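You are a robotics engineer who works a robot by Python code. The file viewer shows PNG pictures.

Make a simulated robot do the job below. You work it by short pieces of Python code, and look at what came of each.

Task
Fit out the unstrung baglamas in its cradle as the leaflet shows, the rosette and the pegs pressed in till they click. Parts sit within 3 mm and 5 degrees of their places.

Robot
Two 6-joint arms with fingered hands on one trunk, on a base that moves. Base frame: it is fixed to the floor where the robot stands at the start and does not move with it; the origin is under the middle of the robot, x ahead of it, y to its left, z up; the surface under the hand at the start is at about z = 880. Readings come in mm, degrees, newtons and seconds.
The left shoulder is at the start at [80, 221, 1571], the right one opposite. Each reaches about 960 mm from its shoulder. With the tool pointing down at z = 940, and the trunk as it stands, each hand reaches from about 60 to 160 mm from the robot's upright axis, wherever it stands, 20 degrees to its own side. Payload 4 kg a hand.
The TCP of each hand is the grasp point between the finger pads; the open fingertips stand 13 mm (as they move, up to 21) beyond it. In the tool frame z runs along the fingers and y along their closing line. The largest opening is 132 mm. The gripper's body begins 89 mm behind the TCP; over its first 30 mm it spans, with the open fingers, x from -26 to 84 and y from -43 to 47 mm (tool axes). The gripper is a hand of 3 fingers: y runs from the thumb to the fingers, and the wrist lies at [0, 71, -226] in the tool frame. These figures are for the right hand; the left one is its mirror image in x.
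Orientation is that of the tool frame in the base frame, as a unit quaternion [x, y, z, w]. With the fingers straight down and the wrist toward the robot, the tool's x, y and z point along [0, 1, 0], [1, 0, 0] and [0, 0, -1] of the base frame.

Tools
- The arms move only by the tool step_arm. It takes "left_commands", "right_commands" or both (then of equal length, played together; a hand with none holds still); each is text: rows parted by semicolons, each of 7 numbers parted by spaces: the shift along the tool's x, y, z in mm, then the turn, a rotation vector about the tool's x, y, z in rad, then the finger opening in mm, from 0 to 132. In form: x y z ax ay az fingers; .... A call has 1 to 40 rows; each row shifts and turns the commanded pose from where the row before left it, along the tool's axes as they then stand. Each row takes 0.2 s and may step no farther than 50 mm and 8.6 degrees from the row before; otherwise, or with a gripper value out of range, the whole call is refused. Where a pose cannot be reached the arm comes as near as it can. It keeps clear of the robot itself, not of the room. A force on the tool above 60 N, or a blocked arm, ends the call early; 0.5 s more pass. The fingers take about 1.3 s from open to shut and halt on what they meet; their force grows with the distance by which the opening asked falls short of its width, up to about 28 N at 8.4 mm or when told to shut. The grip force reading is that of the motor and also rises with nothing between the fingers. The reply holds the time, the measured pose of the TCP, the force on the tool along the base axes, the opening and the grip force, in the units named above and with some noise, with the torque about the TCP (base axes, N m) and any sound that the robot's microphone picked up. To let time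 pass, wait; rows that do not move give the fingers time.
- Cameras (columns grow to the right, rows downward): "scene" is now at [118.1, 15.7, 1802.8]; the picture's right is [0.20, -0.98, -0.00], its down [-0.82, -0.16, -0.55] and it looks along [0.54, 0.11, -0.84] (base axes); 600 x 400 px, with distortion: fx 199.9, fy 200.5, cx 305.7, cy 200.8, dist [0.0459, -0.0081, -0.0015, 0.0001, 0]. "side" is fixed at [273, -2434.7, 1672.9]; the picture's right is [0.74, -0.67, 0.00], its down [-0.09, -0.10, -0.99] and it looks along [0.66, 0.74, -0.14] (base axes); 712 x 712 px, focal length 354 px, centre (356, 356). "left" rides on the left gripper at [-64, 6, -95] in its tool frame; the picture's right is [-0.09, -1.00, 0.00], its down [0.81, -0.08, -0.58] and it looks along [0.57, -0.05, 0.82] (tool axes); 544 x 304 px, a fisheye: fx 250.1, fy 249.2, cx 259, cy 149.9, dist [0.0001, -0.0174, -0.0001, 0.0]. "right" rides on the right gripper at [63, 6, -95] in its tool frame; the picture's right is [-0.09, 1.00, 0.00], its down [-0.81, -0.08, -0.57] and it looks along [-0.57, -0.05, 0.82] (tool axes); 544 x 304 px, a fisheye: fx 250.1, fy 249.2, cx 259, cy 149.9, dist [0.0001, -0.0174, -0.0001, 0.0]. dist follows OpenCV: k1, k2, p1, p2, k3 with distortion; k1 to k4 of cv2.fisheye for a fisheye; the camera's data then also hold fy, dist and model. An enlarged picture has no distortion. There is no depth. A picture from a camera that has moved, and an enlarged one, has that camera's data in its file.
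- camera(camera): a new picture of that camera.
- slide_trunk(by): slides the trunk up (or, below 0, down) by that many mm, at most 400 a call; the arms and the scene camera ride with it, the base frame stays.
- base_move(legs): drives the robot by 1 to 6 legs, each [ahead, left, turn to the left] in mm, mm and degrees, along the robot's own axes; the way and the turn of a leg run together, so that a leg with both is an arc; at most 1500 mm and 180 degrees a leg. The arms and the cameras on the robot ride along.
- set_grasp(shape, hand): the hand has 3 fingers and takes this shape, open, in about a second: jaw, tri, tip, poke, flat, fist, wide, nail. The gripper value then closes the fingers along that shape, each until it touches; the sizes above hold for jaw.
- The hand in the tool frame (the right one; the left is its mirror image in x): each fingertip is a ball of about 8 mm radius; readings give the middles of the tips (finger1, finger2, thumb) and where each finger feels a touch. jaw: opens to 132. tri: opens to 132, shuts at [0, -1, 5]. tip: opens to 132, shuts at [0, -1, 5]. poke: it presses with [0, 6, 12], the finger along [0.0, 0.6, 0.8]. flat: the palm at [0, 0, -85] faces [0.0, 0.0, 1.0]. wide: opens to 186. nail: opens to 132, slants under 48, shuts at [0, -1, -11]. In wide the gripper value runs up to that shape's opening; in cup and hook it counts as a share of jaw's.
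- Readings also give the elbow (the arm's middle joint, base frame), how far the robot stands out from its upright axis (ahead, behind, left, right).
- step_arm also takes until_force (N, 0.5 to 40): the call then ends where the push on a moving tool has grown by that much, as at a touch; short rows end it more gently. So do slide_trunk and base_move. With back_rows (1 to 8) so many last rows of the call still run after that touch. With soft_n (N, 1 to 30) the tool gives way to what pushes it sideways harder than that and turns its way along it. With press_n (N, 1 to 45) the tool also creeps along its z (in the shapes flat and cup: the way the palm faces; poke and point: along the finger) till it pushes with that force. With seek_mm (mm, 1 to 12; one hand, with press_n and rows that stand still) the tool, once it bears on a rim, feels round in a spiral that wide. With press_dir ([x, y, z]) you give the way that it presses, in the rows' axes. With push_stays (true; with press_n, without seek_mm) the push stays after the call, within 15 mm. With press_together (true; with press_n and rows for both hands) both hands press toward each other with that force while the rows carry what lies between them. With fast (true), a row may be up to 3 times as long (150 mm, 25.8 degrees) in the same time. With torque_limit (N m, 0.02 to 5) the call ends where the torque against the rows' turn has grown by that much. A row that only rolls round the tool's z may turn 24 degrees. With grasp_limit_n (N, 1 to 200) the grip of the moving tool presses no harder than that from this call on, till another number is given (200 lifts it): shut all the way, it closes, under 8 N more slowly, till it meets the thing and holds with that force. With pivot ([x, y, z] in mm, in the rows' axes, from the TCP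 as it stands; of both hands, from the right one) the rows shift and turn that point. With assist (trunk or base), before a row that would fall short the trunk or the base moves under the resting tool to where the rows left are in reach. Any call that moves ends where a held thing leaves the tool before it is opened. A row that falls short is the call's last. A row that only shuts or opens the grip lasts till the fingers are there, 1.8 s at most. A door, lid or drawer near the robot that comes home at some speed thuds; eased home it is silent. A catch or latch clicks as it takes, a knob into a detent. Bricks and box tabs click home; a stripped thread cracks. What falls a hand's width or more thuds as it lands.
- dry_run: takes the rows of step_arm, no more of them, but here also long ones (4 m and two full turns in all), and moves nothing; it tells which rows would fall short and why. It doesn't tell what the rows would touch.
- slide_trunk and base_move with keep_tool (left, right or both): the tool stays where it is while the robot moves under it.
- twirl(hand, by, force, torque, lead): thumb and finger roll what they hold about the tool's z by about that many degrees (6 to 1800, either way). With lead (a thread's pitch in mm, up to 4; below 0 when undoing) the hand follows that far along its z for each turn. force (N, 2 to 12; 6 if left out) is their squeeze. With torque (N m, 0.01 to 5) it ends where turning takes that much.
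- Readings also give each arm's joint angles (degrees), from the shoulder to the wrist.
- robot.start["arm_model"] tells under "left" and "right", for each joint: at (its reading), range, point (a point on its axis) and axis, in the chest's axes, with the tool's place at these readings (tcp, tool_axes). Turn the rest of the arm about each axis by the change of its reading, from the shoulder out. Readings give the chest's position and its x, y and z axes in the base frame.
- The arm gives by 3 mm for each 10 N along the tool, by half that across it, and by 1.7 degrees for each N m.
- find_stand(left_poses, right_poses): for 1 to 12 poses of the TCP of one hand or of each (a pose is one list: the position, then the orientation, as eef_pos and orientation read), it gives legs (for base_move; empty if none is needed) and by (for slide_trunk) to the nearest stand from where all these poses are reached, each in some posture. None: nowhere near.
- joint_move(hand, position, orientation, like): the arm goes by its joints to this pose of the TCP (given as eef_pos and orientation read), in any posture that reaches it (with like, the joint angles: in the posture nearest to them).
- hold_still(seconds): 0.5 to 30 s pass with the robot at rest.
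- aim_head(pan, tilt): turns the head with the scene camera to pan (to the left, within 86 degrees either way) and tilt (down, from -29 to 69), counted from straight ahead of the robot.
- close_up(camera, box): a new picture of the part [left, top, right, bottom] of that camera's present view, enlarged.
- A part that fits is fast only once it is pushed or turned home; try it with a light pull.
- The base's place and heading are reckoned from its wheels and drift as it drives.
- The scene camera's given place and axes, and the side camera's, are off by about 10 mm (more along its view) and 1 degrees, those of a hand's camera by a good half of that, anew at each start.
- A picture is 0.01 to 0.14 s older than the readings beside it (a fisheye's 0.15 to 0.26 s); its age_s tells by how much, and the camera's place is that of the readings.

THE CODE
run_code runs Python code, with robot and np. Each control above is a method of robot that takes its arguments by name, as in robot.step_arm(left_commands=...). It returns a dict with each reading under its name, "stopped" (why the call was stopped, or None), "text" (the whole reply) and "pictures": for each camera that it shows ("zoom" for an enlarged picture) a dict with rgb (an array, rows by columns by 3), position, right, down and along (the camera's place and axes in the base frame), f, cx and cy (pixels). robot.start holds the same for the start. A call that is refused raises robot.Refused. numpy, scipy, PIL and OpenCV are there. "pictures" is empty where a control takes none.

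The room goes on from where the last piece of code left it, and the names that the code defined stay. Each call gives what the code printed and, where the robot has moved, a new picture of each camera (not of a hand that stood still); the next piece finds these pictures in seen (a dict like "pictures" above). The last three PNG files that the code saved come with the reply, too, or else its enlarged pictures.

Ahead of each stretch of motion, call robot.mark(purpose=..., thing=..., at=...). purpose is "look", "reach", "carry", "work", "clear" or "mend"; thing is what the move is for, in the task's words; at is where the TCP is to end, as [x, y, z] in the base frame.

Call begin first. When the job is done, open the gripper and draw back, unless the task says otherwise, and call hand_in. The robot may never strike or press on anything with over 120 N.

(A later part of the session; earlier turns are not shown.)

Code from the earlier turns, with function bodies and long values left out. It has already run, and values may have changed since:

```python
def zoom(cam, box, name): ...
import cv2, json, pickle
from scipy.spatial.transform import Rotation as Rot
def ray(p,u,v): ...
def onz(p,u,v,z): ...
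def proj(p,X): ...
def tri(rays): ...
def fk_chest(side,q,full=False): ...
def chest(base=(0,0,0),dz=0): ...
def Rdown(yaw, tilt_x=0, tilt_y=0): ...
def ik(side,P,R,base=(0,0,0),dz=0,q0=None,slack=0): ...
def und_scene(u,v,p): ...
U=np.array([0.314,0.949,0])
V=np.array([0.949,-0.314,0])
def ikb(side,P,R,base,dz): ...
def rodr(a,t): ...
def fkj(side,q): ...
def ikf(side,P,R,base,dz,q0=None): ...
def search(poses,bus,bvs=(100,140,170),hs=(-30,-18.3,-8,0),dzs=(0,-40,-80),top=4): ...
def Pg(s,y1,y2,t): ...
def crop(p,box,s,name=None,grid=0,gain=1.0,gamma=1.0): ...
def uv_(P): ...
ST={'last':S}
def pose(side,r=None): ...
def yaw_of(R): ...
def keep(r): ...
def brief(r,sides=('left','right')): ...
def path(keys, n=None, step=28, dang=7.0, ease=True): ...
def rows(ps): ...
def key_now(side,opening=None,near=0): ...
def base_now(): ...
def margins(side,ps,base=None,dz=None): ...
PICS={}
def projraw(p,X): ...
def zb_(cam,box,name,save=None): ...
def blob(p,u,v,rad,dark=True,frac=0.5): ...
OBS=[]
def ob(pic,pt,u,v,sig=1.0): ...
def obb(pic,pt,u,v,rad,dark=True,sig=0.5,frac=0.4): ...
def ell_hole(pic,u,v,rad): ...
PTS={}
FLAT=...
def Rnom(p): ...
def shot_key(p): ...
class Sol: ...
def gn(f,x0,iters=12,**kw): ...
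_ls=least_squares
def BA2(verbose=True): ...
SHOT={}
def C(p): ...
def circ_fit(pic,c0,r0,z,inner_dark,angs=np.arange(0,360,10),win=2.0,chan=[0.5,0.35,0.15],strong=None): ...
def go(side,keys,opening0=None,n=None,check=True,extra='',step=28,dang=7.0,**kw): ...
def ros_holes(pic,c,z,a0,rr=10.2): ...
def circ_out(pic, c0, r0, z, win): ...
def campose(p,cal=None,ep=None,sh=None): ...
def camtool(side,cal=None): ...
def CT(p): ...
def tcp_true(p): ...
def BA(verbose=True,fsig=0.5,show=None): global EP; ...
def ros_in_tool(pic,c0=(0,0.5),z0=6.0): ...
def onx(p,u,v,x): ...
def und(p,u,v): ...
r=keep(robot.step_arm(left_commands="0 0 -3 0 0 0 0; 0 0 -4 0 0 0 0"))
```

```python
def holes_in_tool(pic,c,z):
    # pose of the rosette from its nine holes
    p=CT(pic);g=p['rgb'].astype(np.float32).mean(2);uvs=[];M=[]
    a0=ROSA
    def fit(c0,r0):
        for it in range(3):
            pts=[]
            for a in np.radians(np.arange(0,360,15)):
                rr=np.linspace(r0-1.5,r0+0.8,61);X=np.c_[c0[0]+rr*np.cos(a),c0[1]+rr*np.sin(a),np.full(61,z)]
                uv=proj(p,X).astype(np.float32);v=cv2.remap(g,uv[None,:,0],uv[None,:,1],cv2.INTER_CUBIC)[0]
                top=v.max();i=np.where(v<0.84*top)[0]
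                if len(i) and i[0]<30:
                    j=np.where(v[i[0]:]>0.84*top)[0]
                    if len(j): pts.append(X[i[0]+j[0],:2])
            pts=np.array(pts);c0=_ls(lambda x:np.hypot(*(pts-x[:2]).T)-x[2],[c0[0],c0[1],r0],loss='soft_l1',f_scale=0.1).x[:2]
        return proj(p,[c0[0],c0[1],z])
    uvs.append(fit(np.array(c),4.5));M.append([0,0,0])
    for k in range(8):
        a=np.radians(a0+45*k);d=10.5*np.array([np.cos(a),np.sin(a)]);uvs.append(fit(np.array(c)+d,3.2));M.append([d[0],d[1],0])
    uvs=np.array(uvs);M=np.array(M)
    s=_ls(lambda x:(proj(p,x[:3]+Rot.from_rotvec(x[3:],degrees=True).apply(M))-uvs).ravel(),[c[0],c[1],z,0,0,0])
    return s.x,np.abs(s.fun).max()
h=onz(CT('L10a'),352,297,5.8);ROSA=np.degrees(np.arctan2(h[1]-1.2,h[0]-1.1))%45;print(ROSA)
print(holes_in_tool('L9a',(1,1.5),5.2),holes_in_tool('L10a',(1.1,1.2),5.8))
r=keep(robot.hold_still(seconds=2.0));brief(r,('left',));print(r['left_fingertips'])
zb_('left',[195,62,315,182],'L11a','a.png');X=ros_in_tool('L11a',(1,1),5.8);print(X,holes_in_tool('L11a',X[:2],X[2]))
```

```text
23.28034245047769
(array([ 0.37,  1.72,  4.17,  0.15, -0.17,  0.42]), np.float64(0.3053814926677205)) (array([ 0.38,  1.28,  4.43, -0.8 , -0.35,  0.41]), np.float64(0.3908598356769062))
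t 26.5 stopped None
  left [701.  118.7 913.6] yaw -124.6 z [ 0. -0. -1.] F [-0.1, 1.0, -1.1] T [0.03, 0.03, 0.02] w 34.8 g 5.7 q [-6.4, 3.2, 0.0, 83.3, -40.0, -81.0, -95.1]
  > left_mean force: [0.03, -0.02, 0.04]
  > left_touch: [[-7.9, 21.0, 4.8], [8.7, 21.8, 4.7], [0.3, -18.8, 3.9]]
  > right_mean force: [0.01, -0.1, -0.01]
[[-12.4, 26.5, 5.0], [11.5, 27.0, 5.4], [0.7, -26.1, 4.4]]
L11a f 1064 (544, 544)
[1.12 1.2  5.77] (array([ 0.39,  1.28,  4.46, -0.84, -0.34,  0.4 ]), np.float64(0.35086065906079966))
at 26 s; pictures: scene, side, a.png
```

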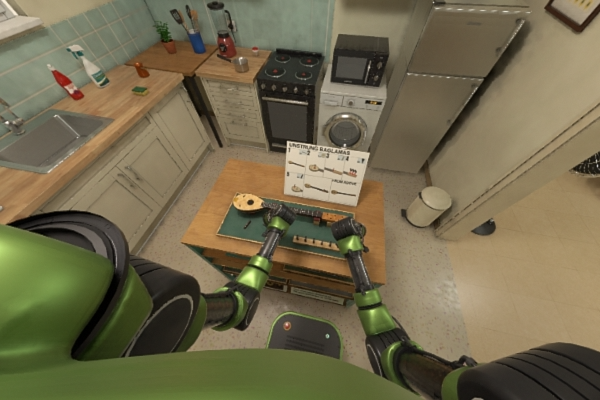

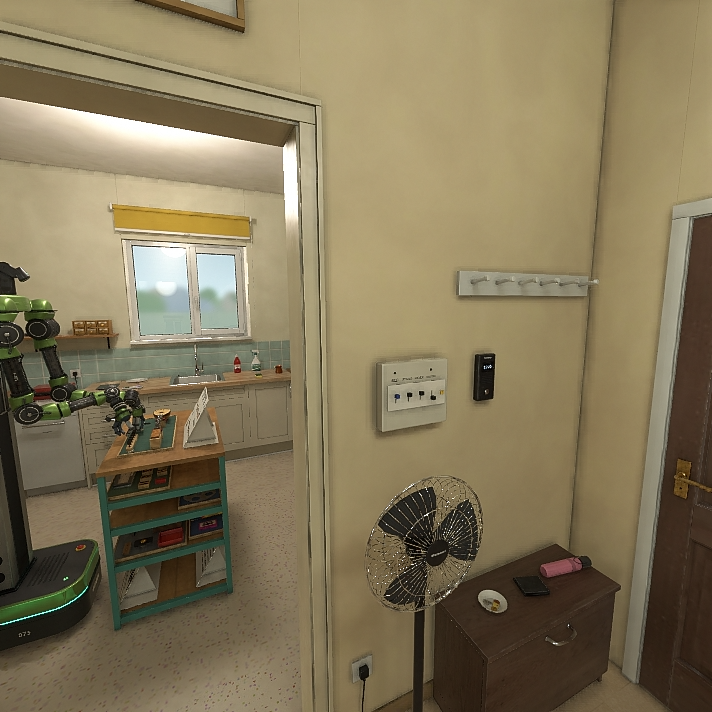

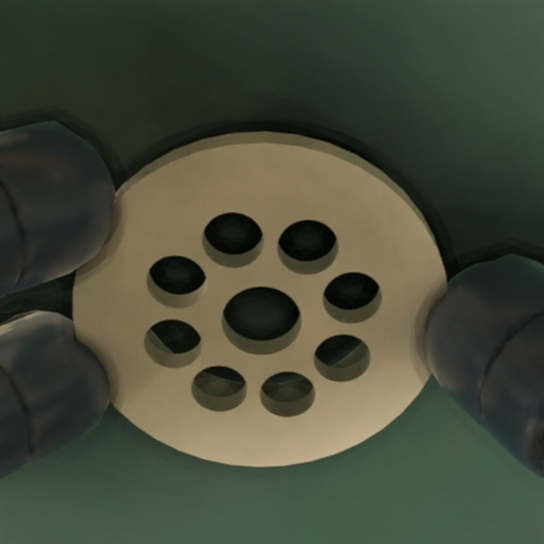

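```python
YR=-129.1
tgt=PTS['sh']-Rdown(YR)@np.array([0.39,1.28,14.45]);print(tgt)
robot.mark(purpose="carry",thing="rosette",at=list(map(float,tgt.round(1))))
def W(u,v,z): return u*U+v*V+[0,0,z]
r=go('left',[(W(385,636,940),-125.5,0,0,0),(W(448,675,988),-127.5,0,0,0),(W(480,720,995),-128.7,0,0,0),(tgt+[0,0,16],YR,0,0,0)],step=15)
zb_('left',[185,40,335,190],'L12a','a.png')
zb_('left',[130,20,450,290],'L12b','b.png')
print(holes_in_tool('L12a',(0.4,1.3),4.5))
```

```text
[861.29 239.14 976.73]
t 31.2 stopped None
  left [859.9 240.5 992.1] yaw -129.2 z [ 0.01 -0.   -1.  ] F [-0.2, -1.0, 0.4] T [0.03, 0.03, -0.02] w 35.0 g 5.6 q [13.9, 21.4, 0.0, 72.1, -33.8, -71.0, -119.6]
  > left_touch: [[-7.8, 20.8, 5.3], [8.7, 20.8, 5.4], [-0.1, -17.9, 4.7]]
  > left joints allow a turn about the tool's z of: [40.0, -110.0]
  rows 21 min margin 34.0 err [-1.39  1.36 -0.63] tips [[-12.4, 26.5, 5.0], [11.5, 27.0, 5.4], [0.9, -25.3, 3.5]]
L12a f 818 (544, 544)
L12b f 301 (544, 544)
(array([ 0.48,  1.56,  4.66, -1.31, -0.38,  0.38]), np.float64(0.08503338250960724))
at 31 s; pictures: scene, left, side, a.png, b.png
```

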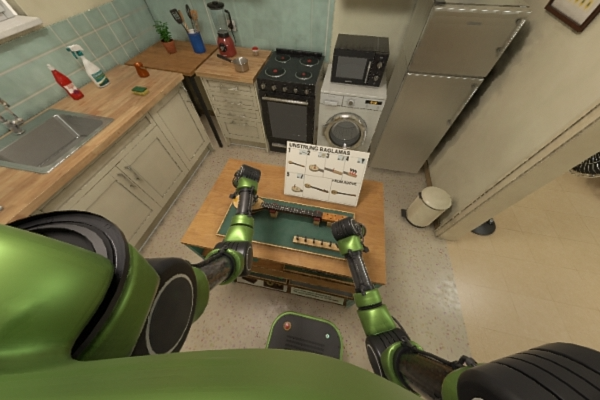

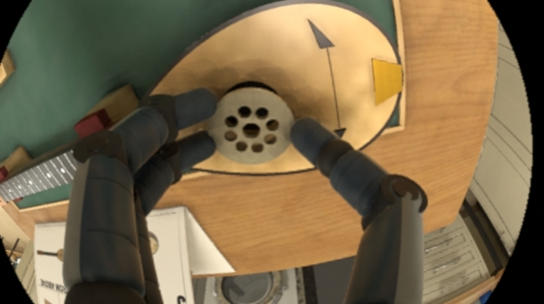

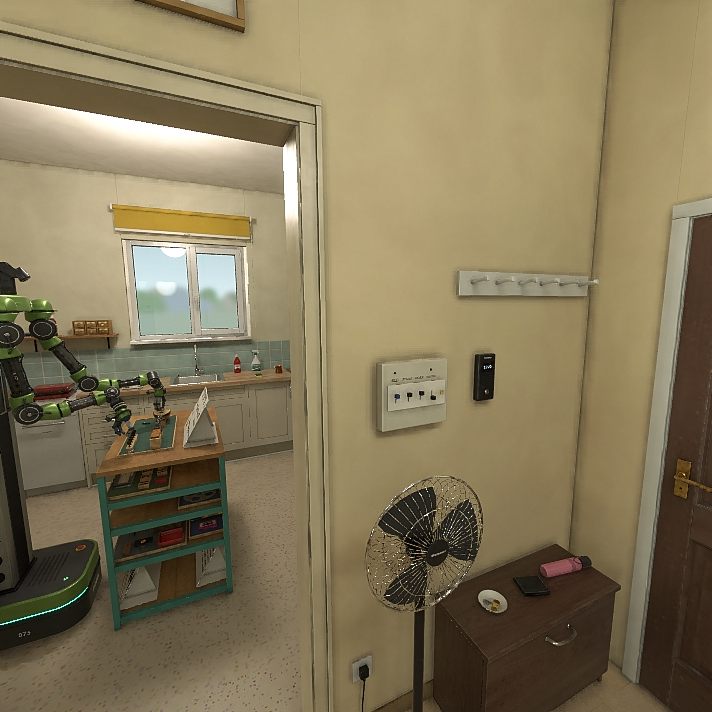

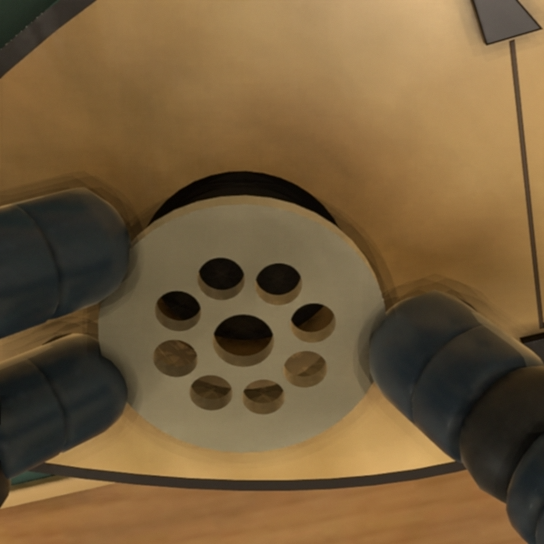

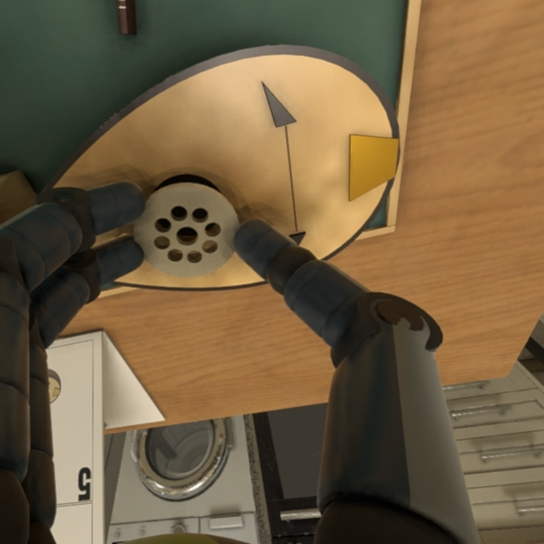

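```python
zb_('left',[295,10,415,140],'L12c','a.png')
_=crop(PICS['zl'],(100,315,250,455),6,'b.png',grid=10)
_=crop(PICS['C2a'],(125,45,255,180),6,'c.png',grid=10)
```

```text
L12c f 760 (544, 544)
at 31 s; pictures: a.png, b.png, c.png
```

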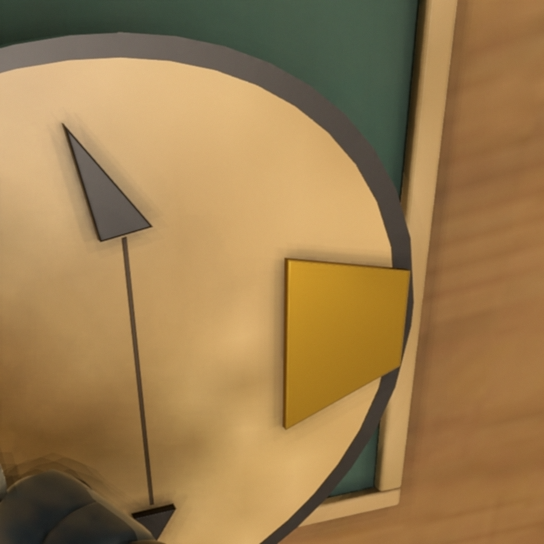

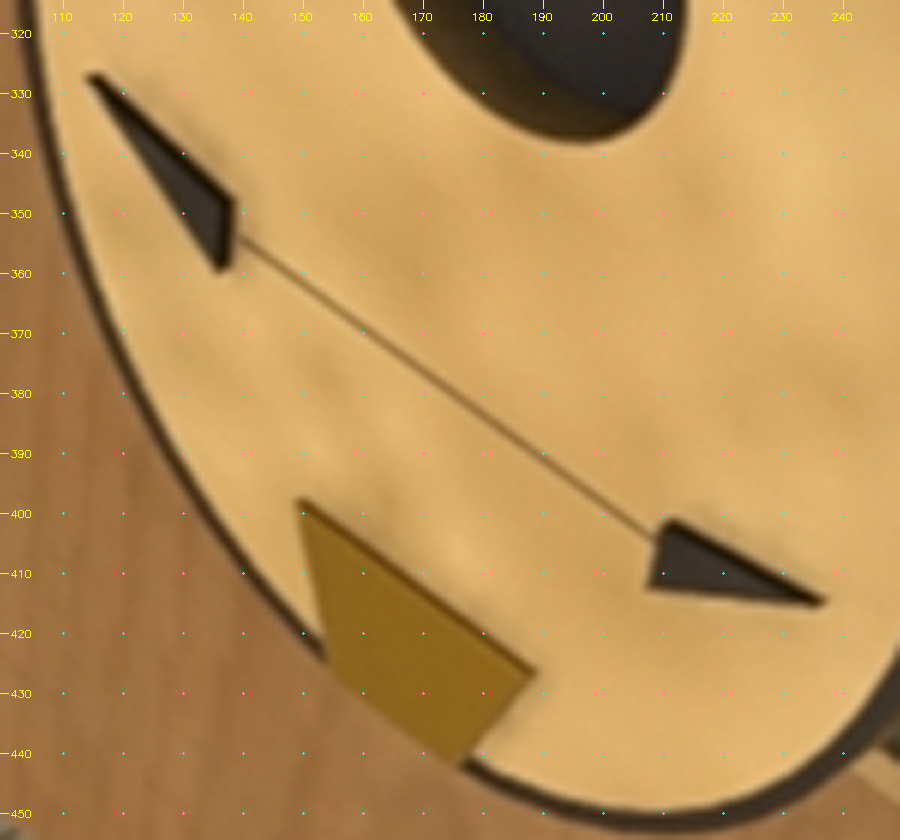

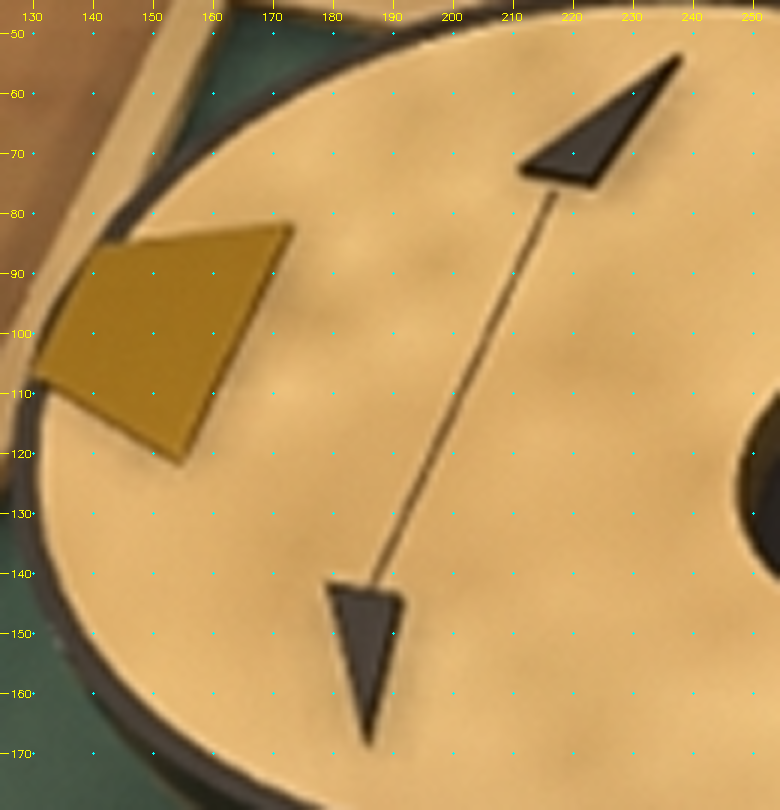

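```python
ob('L12c','aN',63,123.5,1.5)
for n,a,b_,c in [('aNn',(100,241),(209.5,402),(191,143.3)),('aNt',(151.5,226.5),(207.3,412.5),(178.7,141.3)),('aFt',(175,508),(135.7,360),(210.5,72.5)),('tN',(286,259),(187.5,427.5),(154,121.5)),('tF',(285.5,429),(148.7,398),(173,81.5))]:
    ob('L12c',n,*a,1.2);ob('zl',n,*b_,0.7);ob('C2a',n,*c,0.7)
ob('L12c','lF',152,503,1.2);ob('zl','lF',139.5,354,0.8);ob('C2a','lF',217,76.5,0.8)
for n,uv in zip(['b1','b2','b3','b4','b5','b6'],[(191,415),(200.5,400),(239,339),(250,322.5),(292.5,255.5),(304.5,237)]): ob('L6d',n,*uv,0.8)
FLAT.append((['aF','aN','aNn','aNt','aFt'],0.2));FLAT.append((['tN','tF'],0.2));FLAT.append((['sh','lF'],0.2))
# true centres of the hole from plane circle fits
OBS[:]=[o for o in OBS if not (o[1]=='sh' and o[0] in('zl','C2a','C1a'))]
for pic in ('zl','C2a','C1a'):
    x,n,e=circ_fit(pic,PTS['sh'],17.8,PTS['sh'][2],True);print(pic,x);ob(pic,'sh',*proj(C(pic),[x[0],x[1],PTS['sh'][2]]),0.4)
BA(verbose=False,show=['sh','lF','aF','aN','aNn','aNt','aFt','tN','tF','b1','b6'])
for pic in ('zl','C2a','C1a'): print(circ_fit(pic,PTS['sh'],17.8,PTS['sh'][2],True))
P,R=tcp_true('L12c');print(P,R[:,2],'hole in tool',R.T@(PTS['sh']-P))
p=C('L12a');g=p['rgb'].astype(np.float32).mean(2)
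E=[]
for u in range(165,326,10):
    col=g[150:215,u];top=col[:8].mean();i=np.where(col<(top+25)/2)[0][0];v=150+i-1+(col[i-1]-(top+25)/2)/(col[i-1]-col[i]);E.append((u,v))
_=crop(PICS['L12a'],(140,160,350,420),4,'a.png',grid=20,gamma=0.7)
XE=np.array([onz(p,u,v,PTS['sh'][2]) for u,v in E])
s=_ls(lambda x:np.hypot(*(XE[:,:2]-x[:2]).T)-x[2],[*PTS['sh'][:2],17.8]);print(s.x,np.abs(s.fun).max())
s=_ls(lambda x:np.hypot(*(XE[:,:2]-x[:2]).T)-17.8,PTS['sh'][:2]);print(s.x,np.abs(s.fun).max())
```

```text
zl [861.35 238.06  17.86]
C2a [860.95 237.92  17.9 ]
C1a [861.18 238.58  17.88]
cost 47.1 n 649 EP [-0.46 -0.31 -0.25] Rb 8.5 FS [-0.06  0.08  0.21  0.01] [0.48 0.48 0.37 0.47]
scene [ -3.54  -5.17 -30.5    0.81   0.19  -0.81] +- [3.66 4.92 5.21 0.26 0.2  0.11]
side [ -9.62  -5.04 -23.63  -0.12   0.39   0.62] +- [7.22 5.06 7.43 0.14 0.16 0.27]
left [ 1.8   3.68 -1.16 -0.31  0.11  0.11] +- [0.35 0.43 1.18 0.17 0.14 0.1 ]
right [ 0.23  0.39 16.16 -0.17  0.22  0.18] +- [0.38 0.53 1.17 0.2  0.19 0.14]
sh [860.6  237.83 962.36] uv [495.93 742.04] +- [0.9  0.67 1.12]
lF [899.03 275.84 962.35] uv [544.07 766.56] +- [1.04 0.76 1.14]
aF [914.18 263.59 963.78] uv [537.2  784.79] +- [1.05 0.81 1.11]
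aN [831.82 289.8  963.69] uv [536.21 698.4 ] +- [0.86 0.7  1.09]
aNn [849.4  287.73 963.87] uv [539.77 715.74] +- [0.89 0.71 1.11]
aNt [851.87 295.16 963.83] uv [547.6  715.74] +- [0.9  0.73 1.11]
aFt [901.36 279.24 963.84] uv [548.03 767.71] +- [1.03 0.77 1.11]
tN [868.11 310.88 963.8 ] uv [567.61 726.22] +- [1.02 0.82 1.29]
tF [896.87 301.85 963.75] uv [568.07 756.35] +- [1.14 0.82 1.29]
b1 [779.   254.96 903.61] uv [486.56 659.21] +- [0.86 0.66 1.18]
b6 [755.27 272.35 903.63] uv [495.62 631.23] +- [0.82 0.68 1.18]
(array([860.58, 237.69,  17.79]), 36, np.float64(0.049921467275730436))
(array([860.55, 237.68,  17.87]), 36, np.float64(0.09985456519909164))
(array([860.85, 238.08,  17.9 ]), 36, np.float64(0.10693117019982346))
[859.82 240.38 991.97] [ 0.01 -0.   -1.  ] hole in tool [ 2.02  1.5  29.63]
[860.61 237.25  18.33] 0.07967521172736625
[860.13 237.6 ] 0.20034703638010853
at 31 s; pictures: a.png
```

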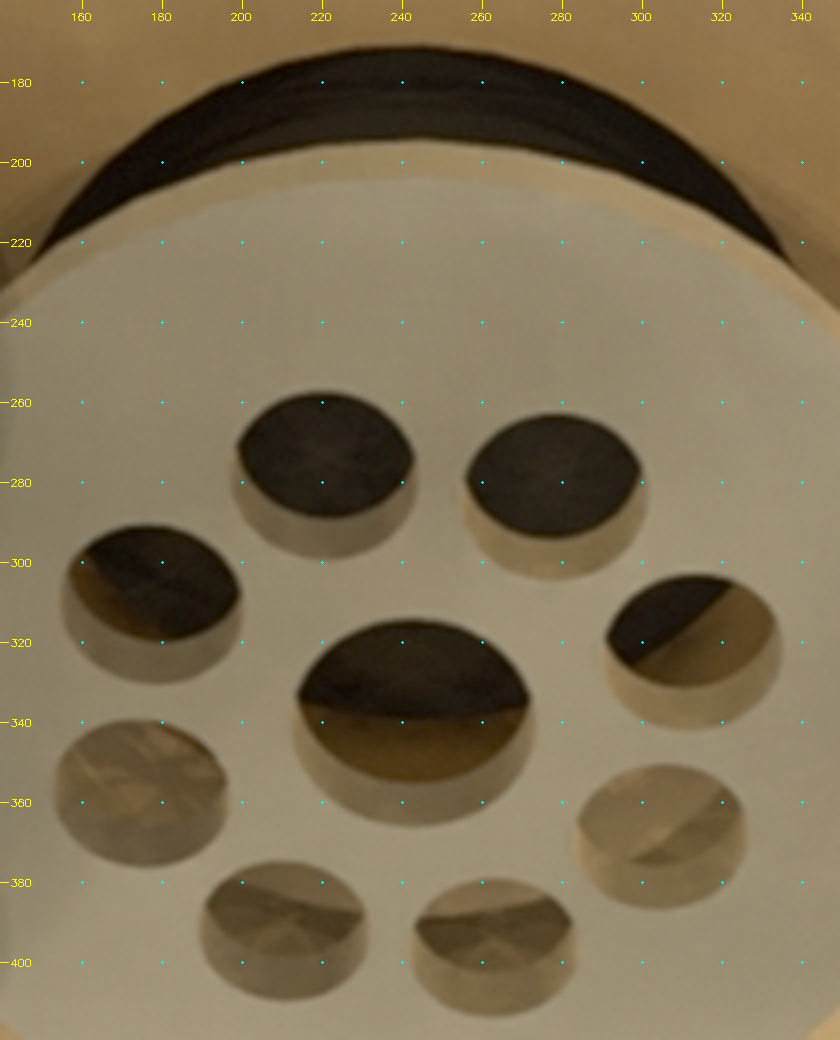

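```python
def rect(p,X,half,res=0.1,R=np.eye(3)):
    n=int(round(half/res));a=np.arange(-n,n+1)*res
    G=np.asarray(X)+a[None,:,None]*R[:,0]+a[:,None,None]*R[:,1]
    uv=proj(p,G).astype(np.float32)
    return cv2.remap(p['rgb'],uv[...,0],uv[...,1],cv2.INTER_CUBIC,borderMode=cv2.BORDER_CONSTANT)
def track(pic,ref,names,half=3.0,srch=4.0,minc=0.75,sig=0.8):
    p=C(pic);out={}
    for n in names:
        o=[o for o in OBS if o[0]==ref and o[1]==n]
        pr=C(ref);Xr=onz(pr,o[0][2],o[0][3],PTS[n][2]) if o else PTS[n]
        uv=proj(p,PTS[n])
        if uv.min()<8 or uv[0]>p['rgb'].shape[1]-8 or uv[1]>p['rgb'].shape[0]-8: continue
        T=rect(pr,Xr,half).astype(np.float32).mean(2);I=rect(p,PTS[n],half+srch).astype(np.float32).mean(2)
        M=cv2.matchTemplate(I,T,cv2.TM_CCOEFF_NORMED);_,c,_,l=cv2.minMaxLoc(M)
        d=(np.array(l)-srch/0.1)*0.1
        out[n]=(round(c,2),d.round(1).tolist())
        if c>minc:
            OBS[:]=[o for o in OBS if not(o[0]==pic and o[1]==n)];ob(pic,n,*proj(p,PTS[n]+[d[0],d[1],0]),sig)
    print(pic,out)
def locate(pic,quiet=False):
    k=shot_key(PICS[pic]);oo=[o for o in OBS if shot_key(PICS[o[0]])==k and o[1] in PTS]
    def f(x):
        SHOT[k]=x;cs={n:C(n) for n in {o[0] for o in oo}}
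        return np.r_[np.concatenate([(proj(cs[o[0]],PTS[o[1]])-o[2:4])/o[4] for o in oo]),x/[.9,.9,.9,.1,.1,.1]]
    s=_ls(f,SHOT.get(k,np.zeros(6)),loss='soft_l1',f_scale=2);SHOT[k]=s.x
    P,R=tcp_true(pic)
    if not quiet: print('shot',s.x,'max res',np.abs(s.fun).max().round(1),'tcp',P,'reading',PICS[pic]['state'][PICS[pic]['cam']+'_eef_pos'])
    return P,R
r=keep(robot.step_arm(left_commands="0.8 0 3.5 0 0 0 0; 0.8 0 4.5 0 0 0 0; 0 0 3 0 0 0 0; 0 0 1.5 0 0 0 0",until_force=2.5))
brief(r,('left',))
zb_('left',[185,40,335,190],'L13a','a.png');zb_('left',[305,20,430,160],'L13c','b.png')
track('L13c','L12c',['aN','aNn','aNt','tN','tF','aFt'])
P,R=locate('L13c');print('hole in tool',R.T@(PTS['sh']-P));print(holes_in_tool('L13a',(0.4,1.5),4.6))
```

```text
t 32.6 stopped None
  left [862.2 238.3 980.1] yaw -129.2 z [ 0.01 -0.   -1.  ] F [-0.8, 1.3, 0.2] T [-0.04, 0.03, 0.05] w 35.0 g 5.7 q [13.7, 21.9, 0.0, 69.3, -34.4, -69.3, -118.1]
  > left_touch: [[-7.8, 21.3, 4.5], [9.3, 20.8, 4.7], [-0.2, -18.8, 6.0]]
  > left joints allow a turn about the tool's z of: [40.0, -90.0]
L13a f 818 (544, 544)
L13c f 711 (544, 544)
L13c {'aN': (1.0, [0.8, -0.6]), 'aNn': (0.99, [0.6, -0.8]), 'aNt': (1.0, [0.6, -0.8]), 'tN': (0.99, [0.5, -1.0]), 'tF': (0.99, [0.4, -0.9]), 'aFt': (0.99, [0.3, -0.8])}
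shot [ 0.02 -0.41 -1.15  0.02  0.06 -0.06] max res 1.4 tcp [861.81 238.46 980.56] reading [862.2, 238.3, 980.1]
hole in tool [-0.67  1.27 18.2 ]
(array([ 0.52,  1.56,  4.71, -1.12, -0.51,  0.32]), np.float64(0.12736207944402622))
at 33 s; pictures: scene, left, side, a.png, b.png
```

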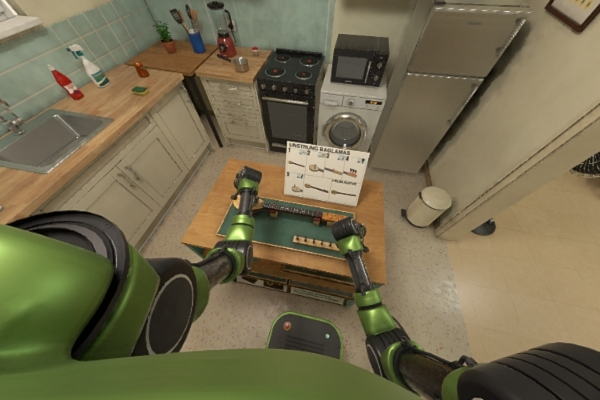

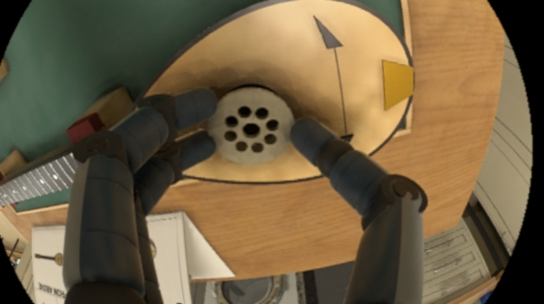

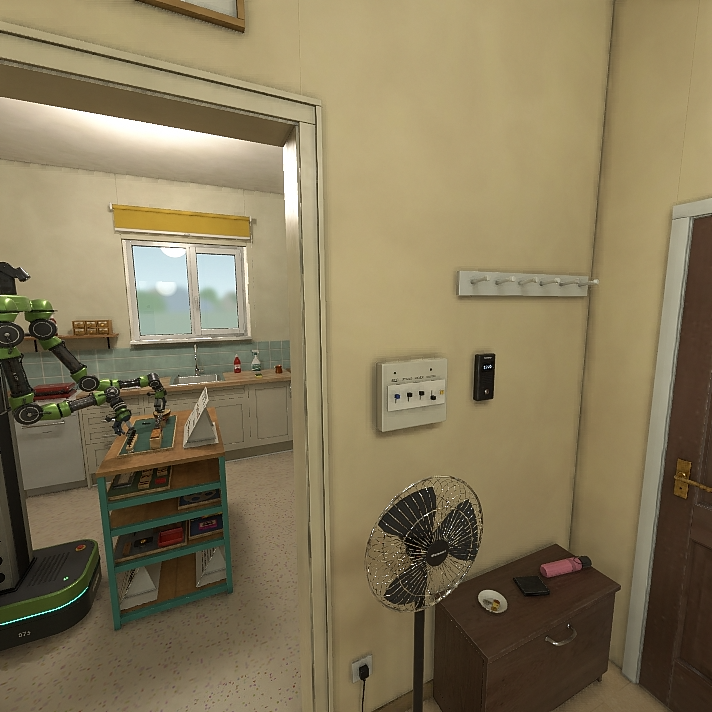

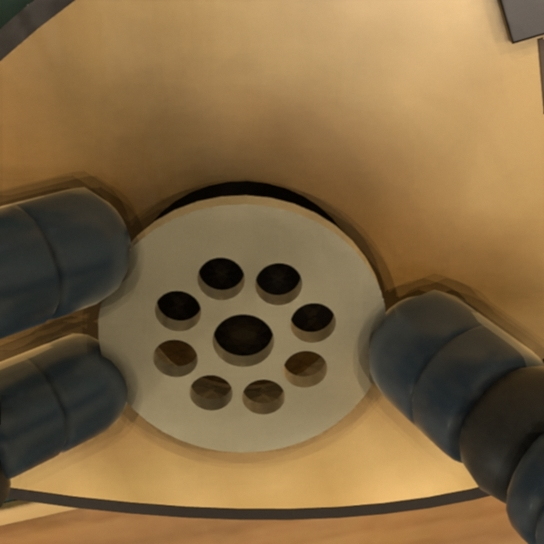

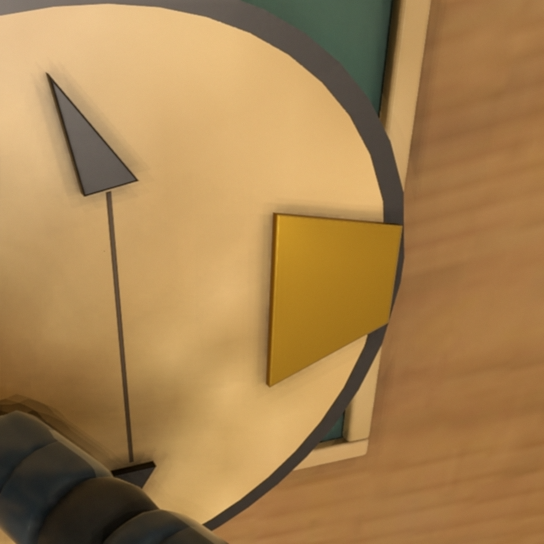

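```python
def arc(pic,us,v0,v1):
    p=C(pic);g=p['rgb'].astype(np.float32).mean(2);E=[]
    for u in us:
        col=g[v0:v1,u];top=col[:6].mean();th=(top+25)/2;ii=np.where(col<th)[0]
        if len(ii): i=ii[0];E.append((u,v0+i-1+(col[i-1]-th)/(col[i-1]-col[i])))
    XE=np.array([onz(p,u,v,PTS['sh'][2]) for u,v in E])
    s=_ls(lambda x:np.hypot(*(XE[:,:2]-x[:2]).T)-17.85,PTS['sh'][:2]);P,R=tcp_true(pic)
    return R.T@(np.r_[s.x,PTS['sh'][2]]-P),np.abs(s.fun).max()
print(arc('L13a',range(180,315,8),165,215))
r=keep(robot.step_arm(left_commands="-0.6 -0.1 0.8 0 0 0 0; -0.5 0 0.8 0 0 0 0; 0 0 1 0 0 0 0; 0 0 1 0 0 0 0; 0 0 0.7 0 0 0 0; 0 0 0.7 0 0 0 0; 0 0 0.7 0 0 0 0",until_force=2.0))
brief(r,('left',))
zb_('left',[185,40,335,190],'L14a','a.png');zb_('left',[305,20,430,160],'L14c')
track('L14c','L12c',['aN','aNn','aNt','tN','tF','aFt'])
P,R=locate('L14c');print('hole in tool',R.T@(PTS['sh']-P));print(holes_in_tool('L14a',(0.4,1.5),4.6))
try: print(arc('L14a',range(190,305,8),165,215))
except Exception as e: print(e)
```

```text
(array([-0.99,  1.99, 18.2 ]), np.float64(0.5146973236790267))
t 34.2 stopped stopped in row 5 (left hand): the force on the tool changed by as much as was asked; the commanded pose now lies on the row's line, as far along as the tool got
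  left [859.6 238.1 977. ] yaw -129.2 z [ 0.01 -0.   -1.  ] F [-0.9, -0.2, 1.2] T [-0.03, 0.04, -0.01] w 35.1 g 5.4 q [13.7, 21.7, 0.0, 69.1, -34.4, -69.0, -117.9]
  > left_touch: [[-8.8, 22.3, 7.0], [9.3, 21.7, 6.5], [0.1, -18.8, 4.9]]
  > left joints allow a turn about the tool's z of: [40.0, -90.0]
  > stopped in row 5 (left hand): the force on the tool changed by as much as was asked; the commanded pose now lies on the row's line, as far along as the tool got
L14a f 818 (544, 544)
L14c f 711 (544, 544)
L14c {'aN': (0.99, [0.1, 0.1]), 'aNn': (0.99, [-0.2, -0.2]), 'aNt': (0.99, [-0.1, -0.1]), 'tN': (0.99, [-0.2, -0.2]), 'tF': (0.99, [-0.1, -0.1]), 'aFt': (0.99, [-0.1, -0.2])}
shot [ 0.03  0.13 -0.16  0.01  0.03 -0.03] max res 2.1 tcp [860.12 238.67 977.63] reading [859.6, 238.1, 977.0]
hole in tool [ 0.81  0.36 15.28]
(array([ 0.57,  1.59,  4.77, -1.12, -0.5 ,  0.34]), np.float64(0.06645378275936764))
(array([-1.72,  1.74, 15.26]), np.float64(0.47519734955414705))
at 34 s; pictures: scene, side, a.png
```

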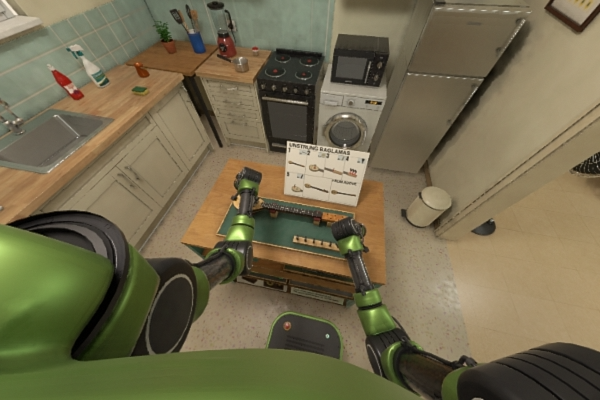

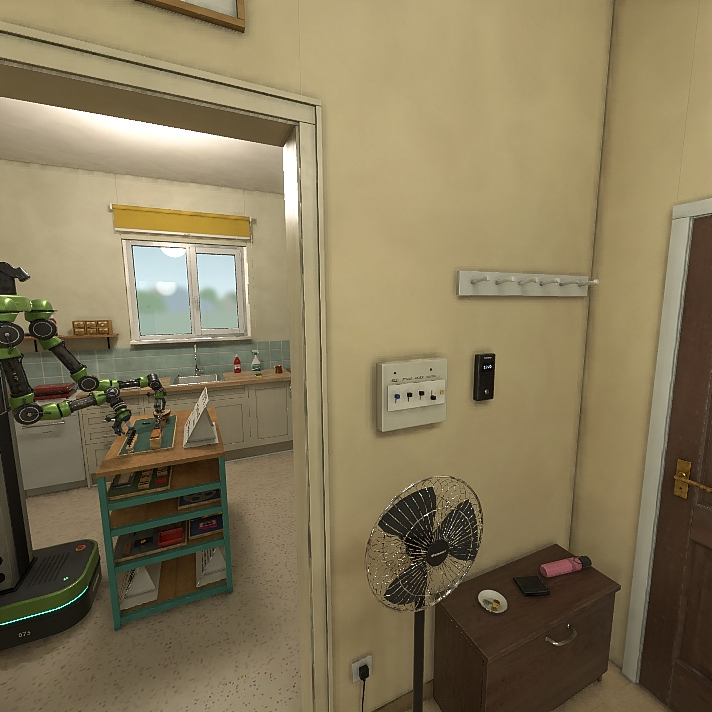

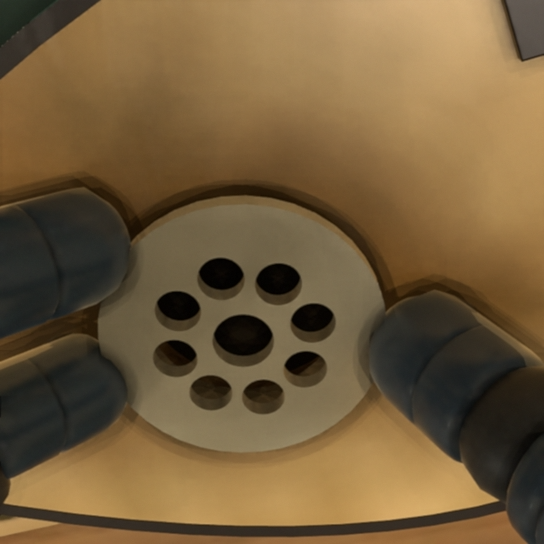

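```python
r=keep(robot.step_arm(left_commands="0.15 -0.6 0 0 0 0 0; 0.1 -0.6 0 0 0 0 0"))
brief(r,('left',))
zb_('left',[185,40,335,190],'L15a','a.png');zb_('left',[305,20,430,160],'L15c')
track('L15c','L12c',['aN','aNn','aNt','tN','tF','aFt'])
P,R=locate('L15c');print('hole in tool',R.T@(PTS['sh']-P));print(holes_in_tool('L15a',(0.4,1.5),4.6))
```

```text
t 34.8 stopped None
  left [860.7 239.4 975.4] yaw -129.2 z [ 0.01 -0.   -1.  ] F [-0.4, -0.8, -0.4] T [-0.02, 0.02, -0.01] w 35.1 g 5.9 q [13.9, 21.8, 0.0, 69.1, -34.4, -68.9, -118.0]
  > left_touch: [[-8.9, 22.0, 6.4], [9.0, 22.1, 5.6], [0.1, -18.2, 4.5]]
  > left joints allow a turn about the tool's z of: [40.0, -90.0]
L15a f 818 (544, 544)
L15c f 711 (544, 544)
L15c {'aN': (1.0, [0.4, 0.5]), 'aNn': (0.99, [0.0, 0.2]), 'aNt': (0.99, [0.0, 0.2]), 'tN': (0.98, [-0.2, 0.1]), 'tF': (0.99, [-0.4, 0.2]), 'aFt': (0.99, [-0.4, 0.4])}
shot [-0.63  0.51 -0.94 -0.    0.    0.  ] max res 2.3 tcp [860.34 238.98 977.48] reading [860.7, 239.4, 975.4]
hole in tool [ 0.81  0.75 15.13]
(array([ 0.54,  1.62,  4.71, -1.1 , -0.53,  0.33]), np.float64(0.08461789266812048))
at 35 s; pictures: scene, side, a.png
```

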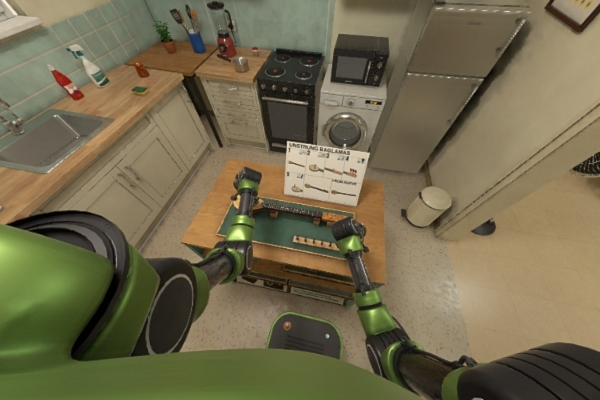

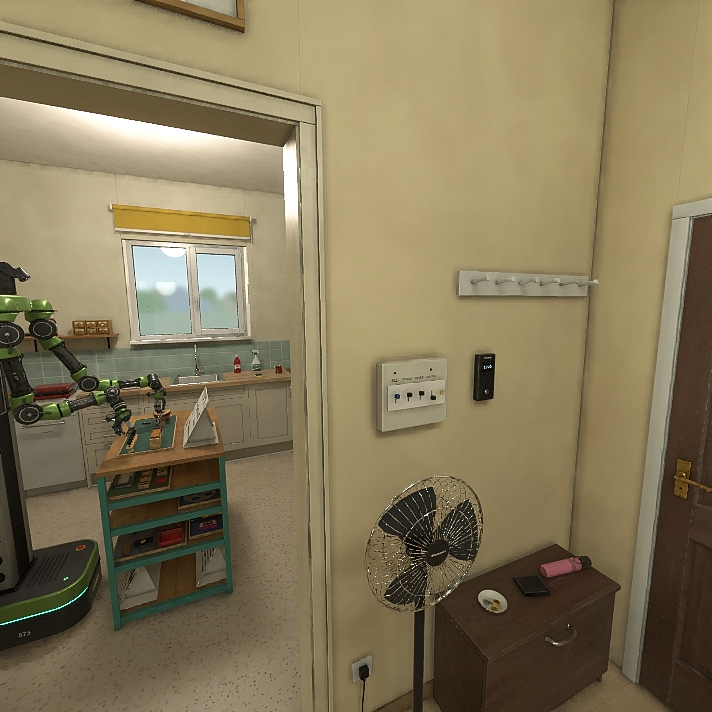

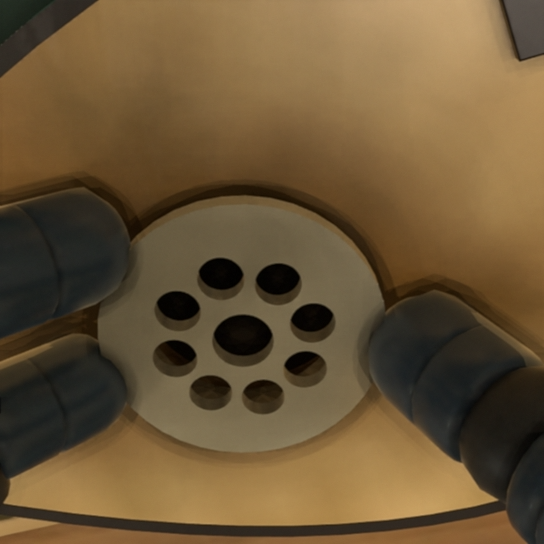

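```python
r=keep(robot.step_arm(left_commands="0.2 -0.9 0 0 0 0 0; 0 0 0 0 0 0 0; 0 0 0 0 0 0 0; 0 0 0 0 0 0 43"))
ST['open_left']=43
brief(r,('left',))
zb_('left',[185,40,335,190],'L16a','a.png');zb_('left',[305,20,430,160],'L16c')
track('L16c','L12c',['aN','aNn','aNt','tN','tF','aFt'])
P,R=locate('L16c');print('hole in tool',R.T@(PTS['sh']-P))
```

```text
t 36.9 stopped None
  left [861.6 240.3 977.8] yaw -129.2 z [ 0.01 -0.   -1.  ] F [-0.2, -0.1, -0.2] T [0.01, 0.0, 0.0] w 41.7 g 0.0 q [13.9, 21.9, 0.0, 69.0, -34.4, -68.9, -118.0]
  > left_mean force: [-0.2, 0.09, 0.78]
  > right_mean force: [-0.04, -0.04, -0.05]
  > left joints allow a turn about the tool's z of: [40.0, -90.0]
L16a f 818 (544, 544)
L16c f 711 (544, 544)
L16c {'aN': (0.99, [-0.5, -0.3]), 'aNn': (0.99, [-0.7, -0.5]), 'aNt': (1.0, [-0.7, -0.5]), 'tN': (0.99, [-0.8, -0.6]), 'tF': (1.0, [-0.8, -0.5]), 'aFt': (0.88, [-0.9, -0.3])}
shot [ 0.51  0.49 -0.36  0.01  0.02 -0.  ] max res 1.3 tcp [861.83 240.27 977.95] reading [861.6, 240.3, 977.8]
hole in tool [ 0.48  2.68 15.59]
at 37 s; pictures: scene, left, side, a.png
```

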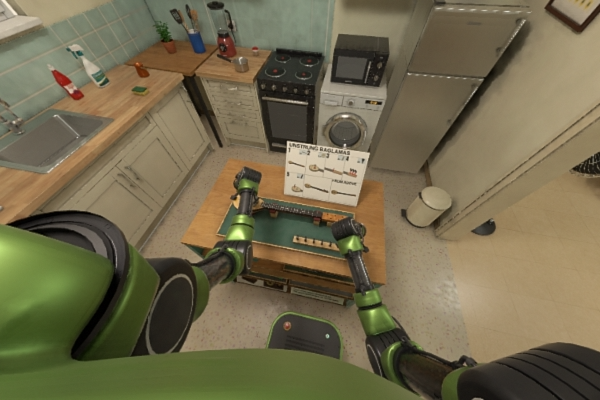

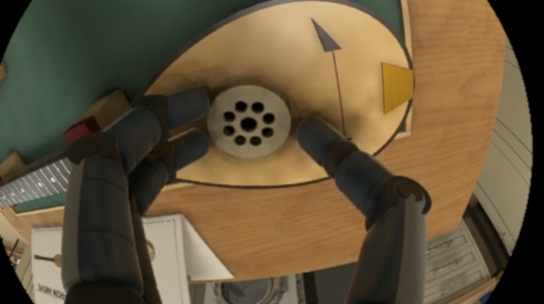

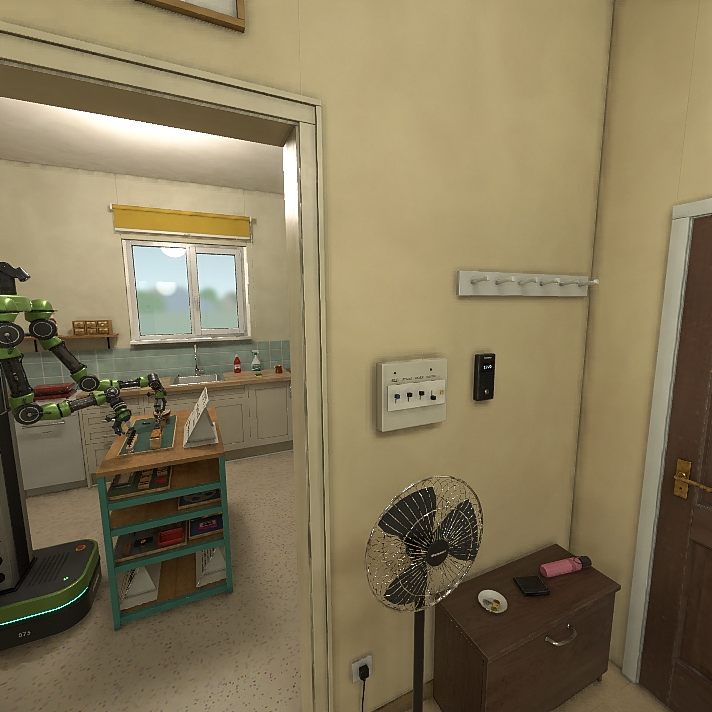

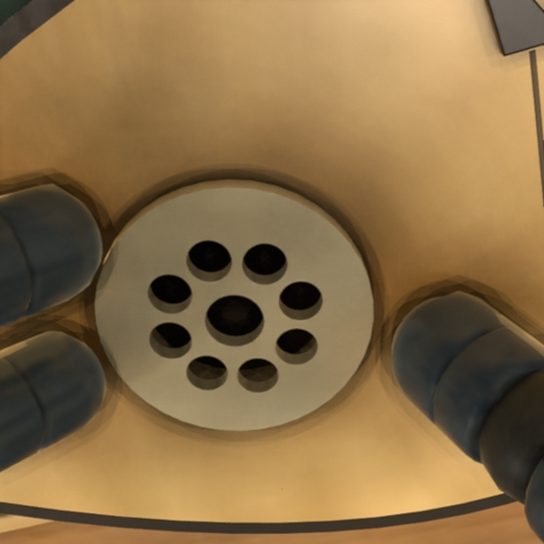

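```python
c=onz(CT('L16a'),235,320,9.5);print(c)
x,e=holes_in_tool('L16a',c[:2],9.5);print(x,e)
x,e=holes_in_tool('L16a',x[:2],x[2]);print(x,e)
print('world',P+R@x[:3],'hole',PTS['sh'])
```

```text
[-0.07  2.91  9.5 ]
[ 0.54  3.01 10.36 -0.08 -0.5  -2.71] 0.06231252618653116
[ 0.53  3.01 10.34 -0.06 -0.51 -2.7 ] 0.05883480618200565
world [860.4  237.55 967.61] hole [860.6  237.83 962.36]
at 37 s; pictures: none, as the robot has not moved
```

```python
robot.mark(purpose="work",thing="rosette: press in till it clicks",at=[861,239,980])
r=keep(robot.step_arm(left_commands="0.3 0.2 -4 0 0 0 43; 0.3 0.2 -4.5 0 0 0 43; 0.2 0 0 0 0 0 0; 0 0 1.5 0 0 0 0",grasp_limit_n=200))
ST['open_left']=0
brief(r,('left',));print(r['left_fingertips'])
r=keep(robot.step_arm(left_commands="; ".join(["0 0 0 0 0 0 0"]*2+["0 0 0 0 0 0.02 0"]*2+["0 0 0 0 0 0 0"]*6),press_n=18))
brief(r,('left',));print(r['left_fingertips'])
zb_('left',[185,40,335,190],'L17a','a.png');zb_('left',[305,20,430,160],'L17c')
track('L17c','L12c',['aN','aNn','aNt','tN','tF','aFt'])
P,R=locate('L17c');print('hole in tool',R.T@(PTS['sh']-P))
```

```text
t 40.0 stopped None
  left [862.1 239.4 982.5] yaw -129.2 z [ 0.01 -0.   -1.  ] F [-0.1, 0.3, -0.7] T [0.01, 0.0, 0.0] w 0.0 g 28.2 q [13.7, 21.8, 0.0, 70.1, -34.2, -69.8, -118.5]
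  > left joints allow a turn about the tool's z of: [40.0, -100.0]
[[-12.1, 0.7, 2.7], [11.7, 0.1, 3.9], [-0.1, 0.8, -0.1]]
t 42.2 stopped None
  left [860.7 236.4 974.8] yaw -131.3 z [ 0.  0. -1.] F [-4.7, -1.7, 16.7] T [0.09, 0.05, 0.04] w 0.0 g 28.1 q [13.7, 22.2, 0.0, 67.8, -34.2, -67.4, -119.5]
  > left_mean force: [-4.99, -2.29, 17.84]
  > right_mean force: [-0.11, -0.17, 0.1]
  > left joints allow a turn about the tool's z of: [40.0, -80.0]
  > heard: snap
[[-12.3, -0.1, 1.6], [11.9, -2.7, 1.8], [-0.1, 0.8, -0.1]]
L17a f 818 (544, 544)
L17c f 711 (544, 544)
L17c {'aN': (0.99, [1.3, -0.4]), 'aNn': (0.99, [1.1, -0.8]), 'aNt': (1.0, [1.2, -0.7]), 'tN': (0.97, [1.1, -0.9]), 'tF': (0.99, [0.6, -1.0]), 'aFt': (0.99, [0.4, -1.0])}
shot [-0.51 -0.63 -1.58 -0.03  0.13 -0.16] max res 2.0 tcp [859.5  237.18 976.81] reading [860.7, 236.4, 974.8]
hole in tool [ 0.38 -1.15 14.46]
at 42 s; pictures: scene, left, side, a.png
```

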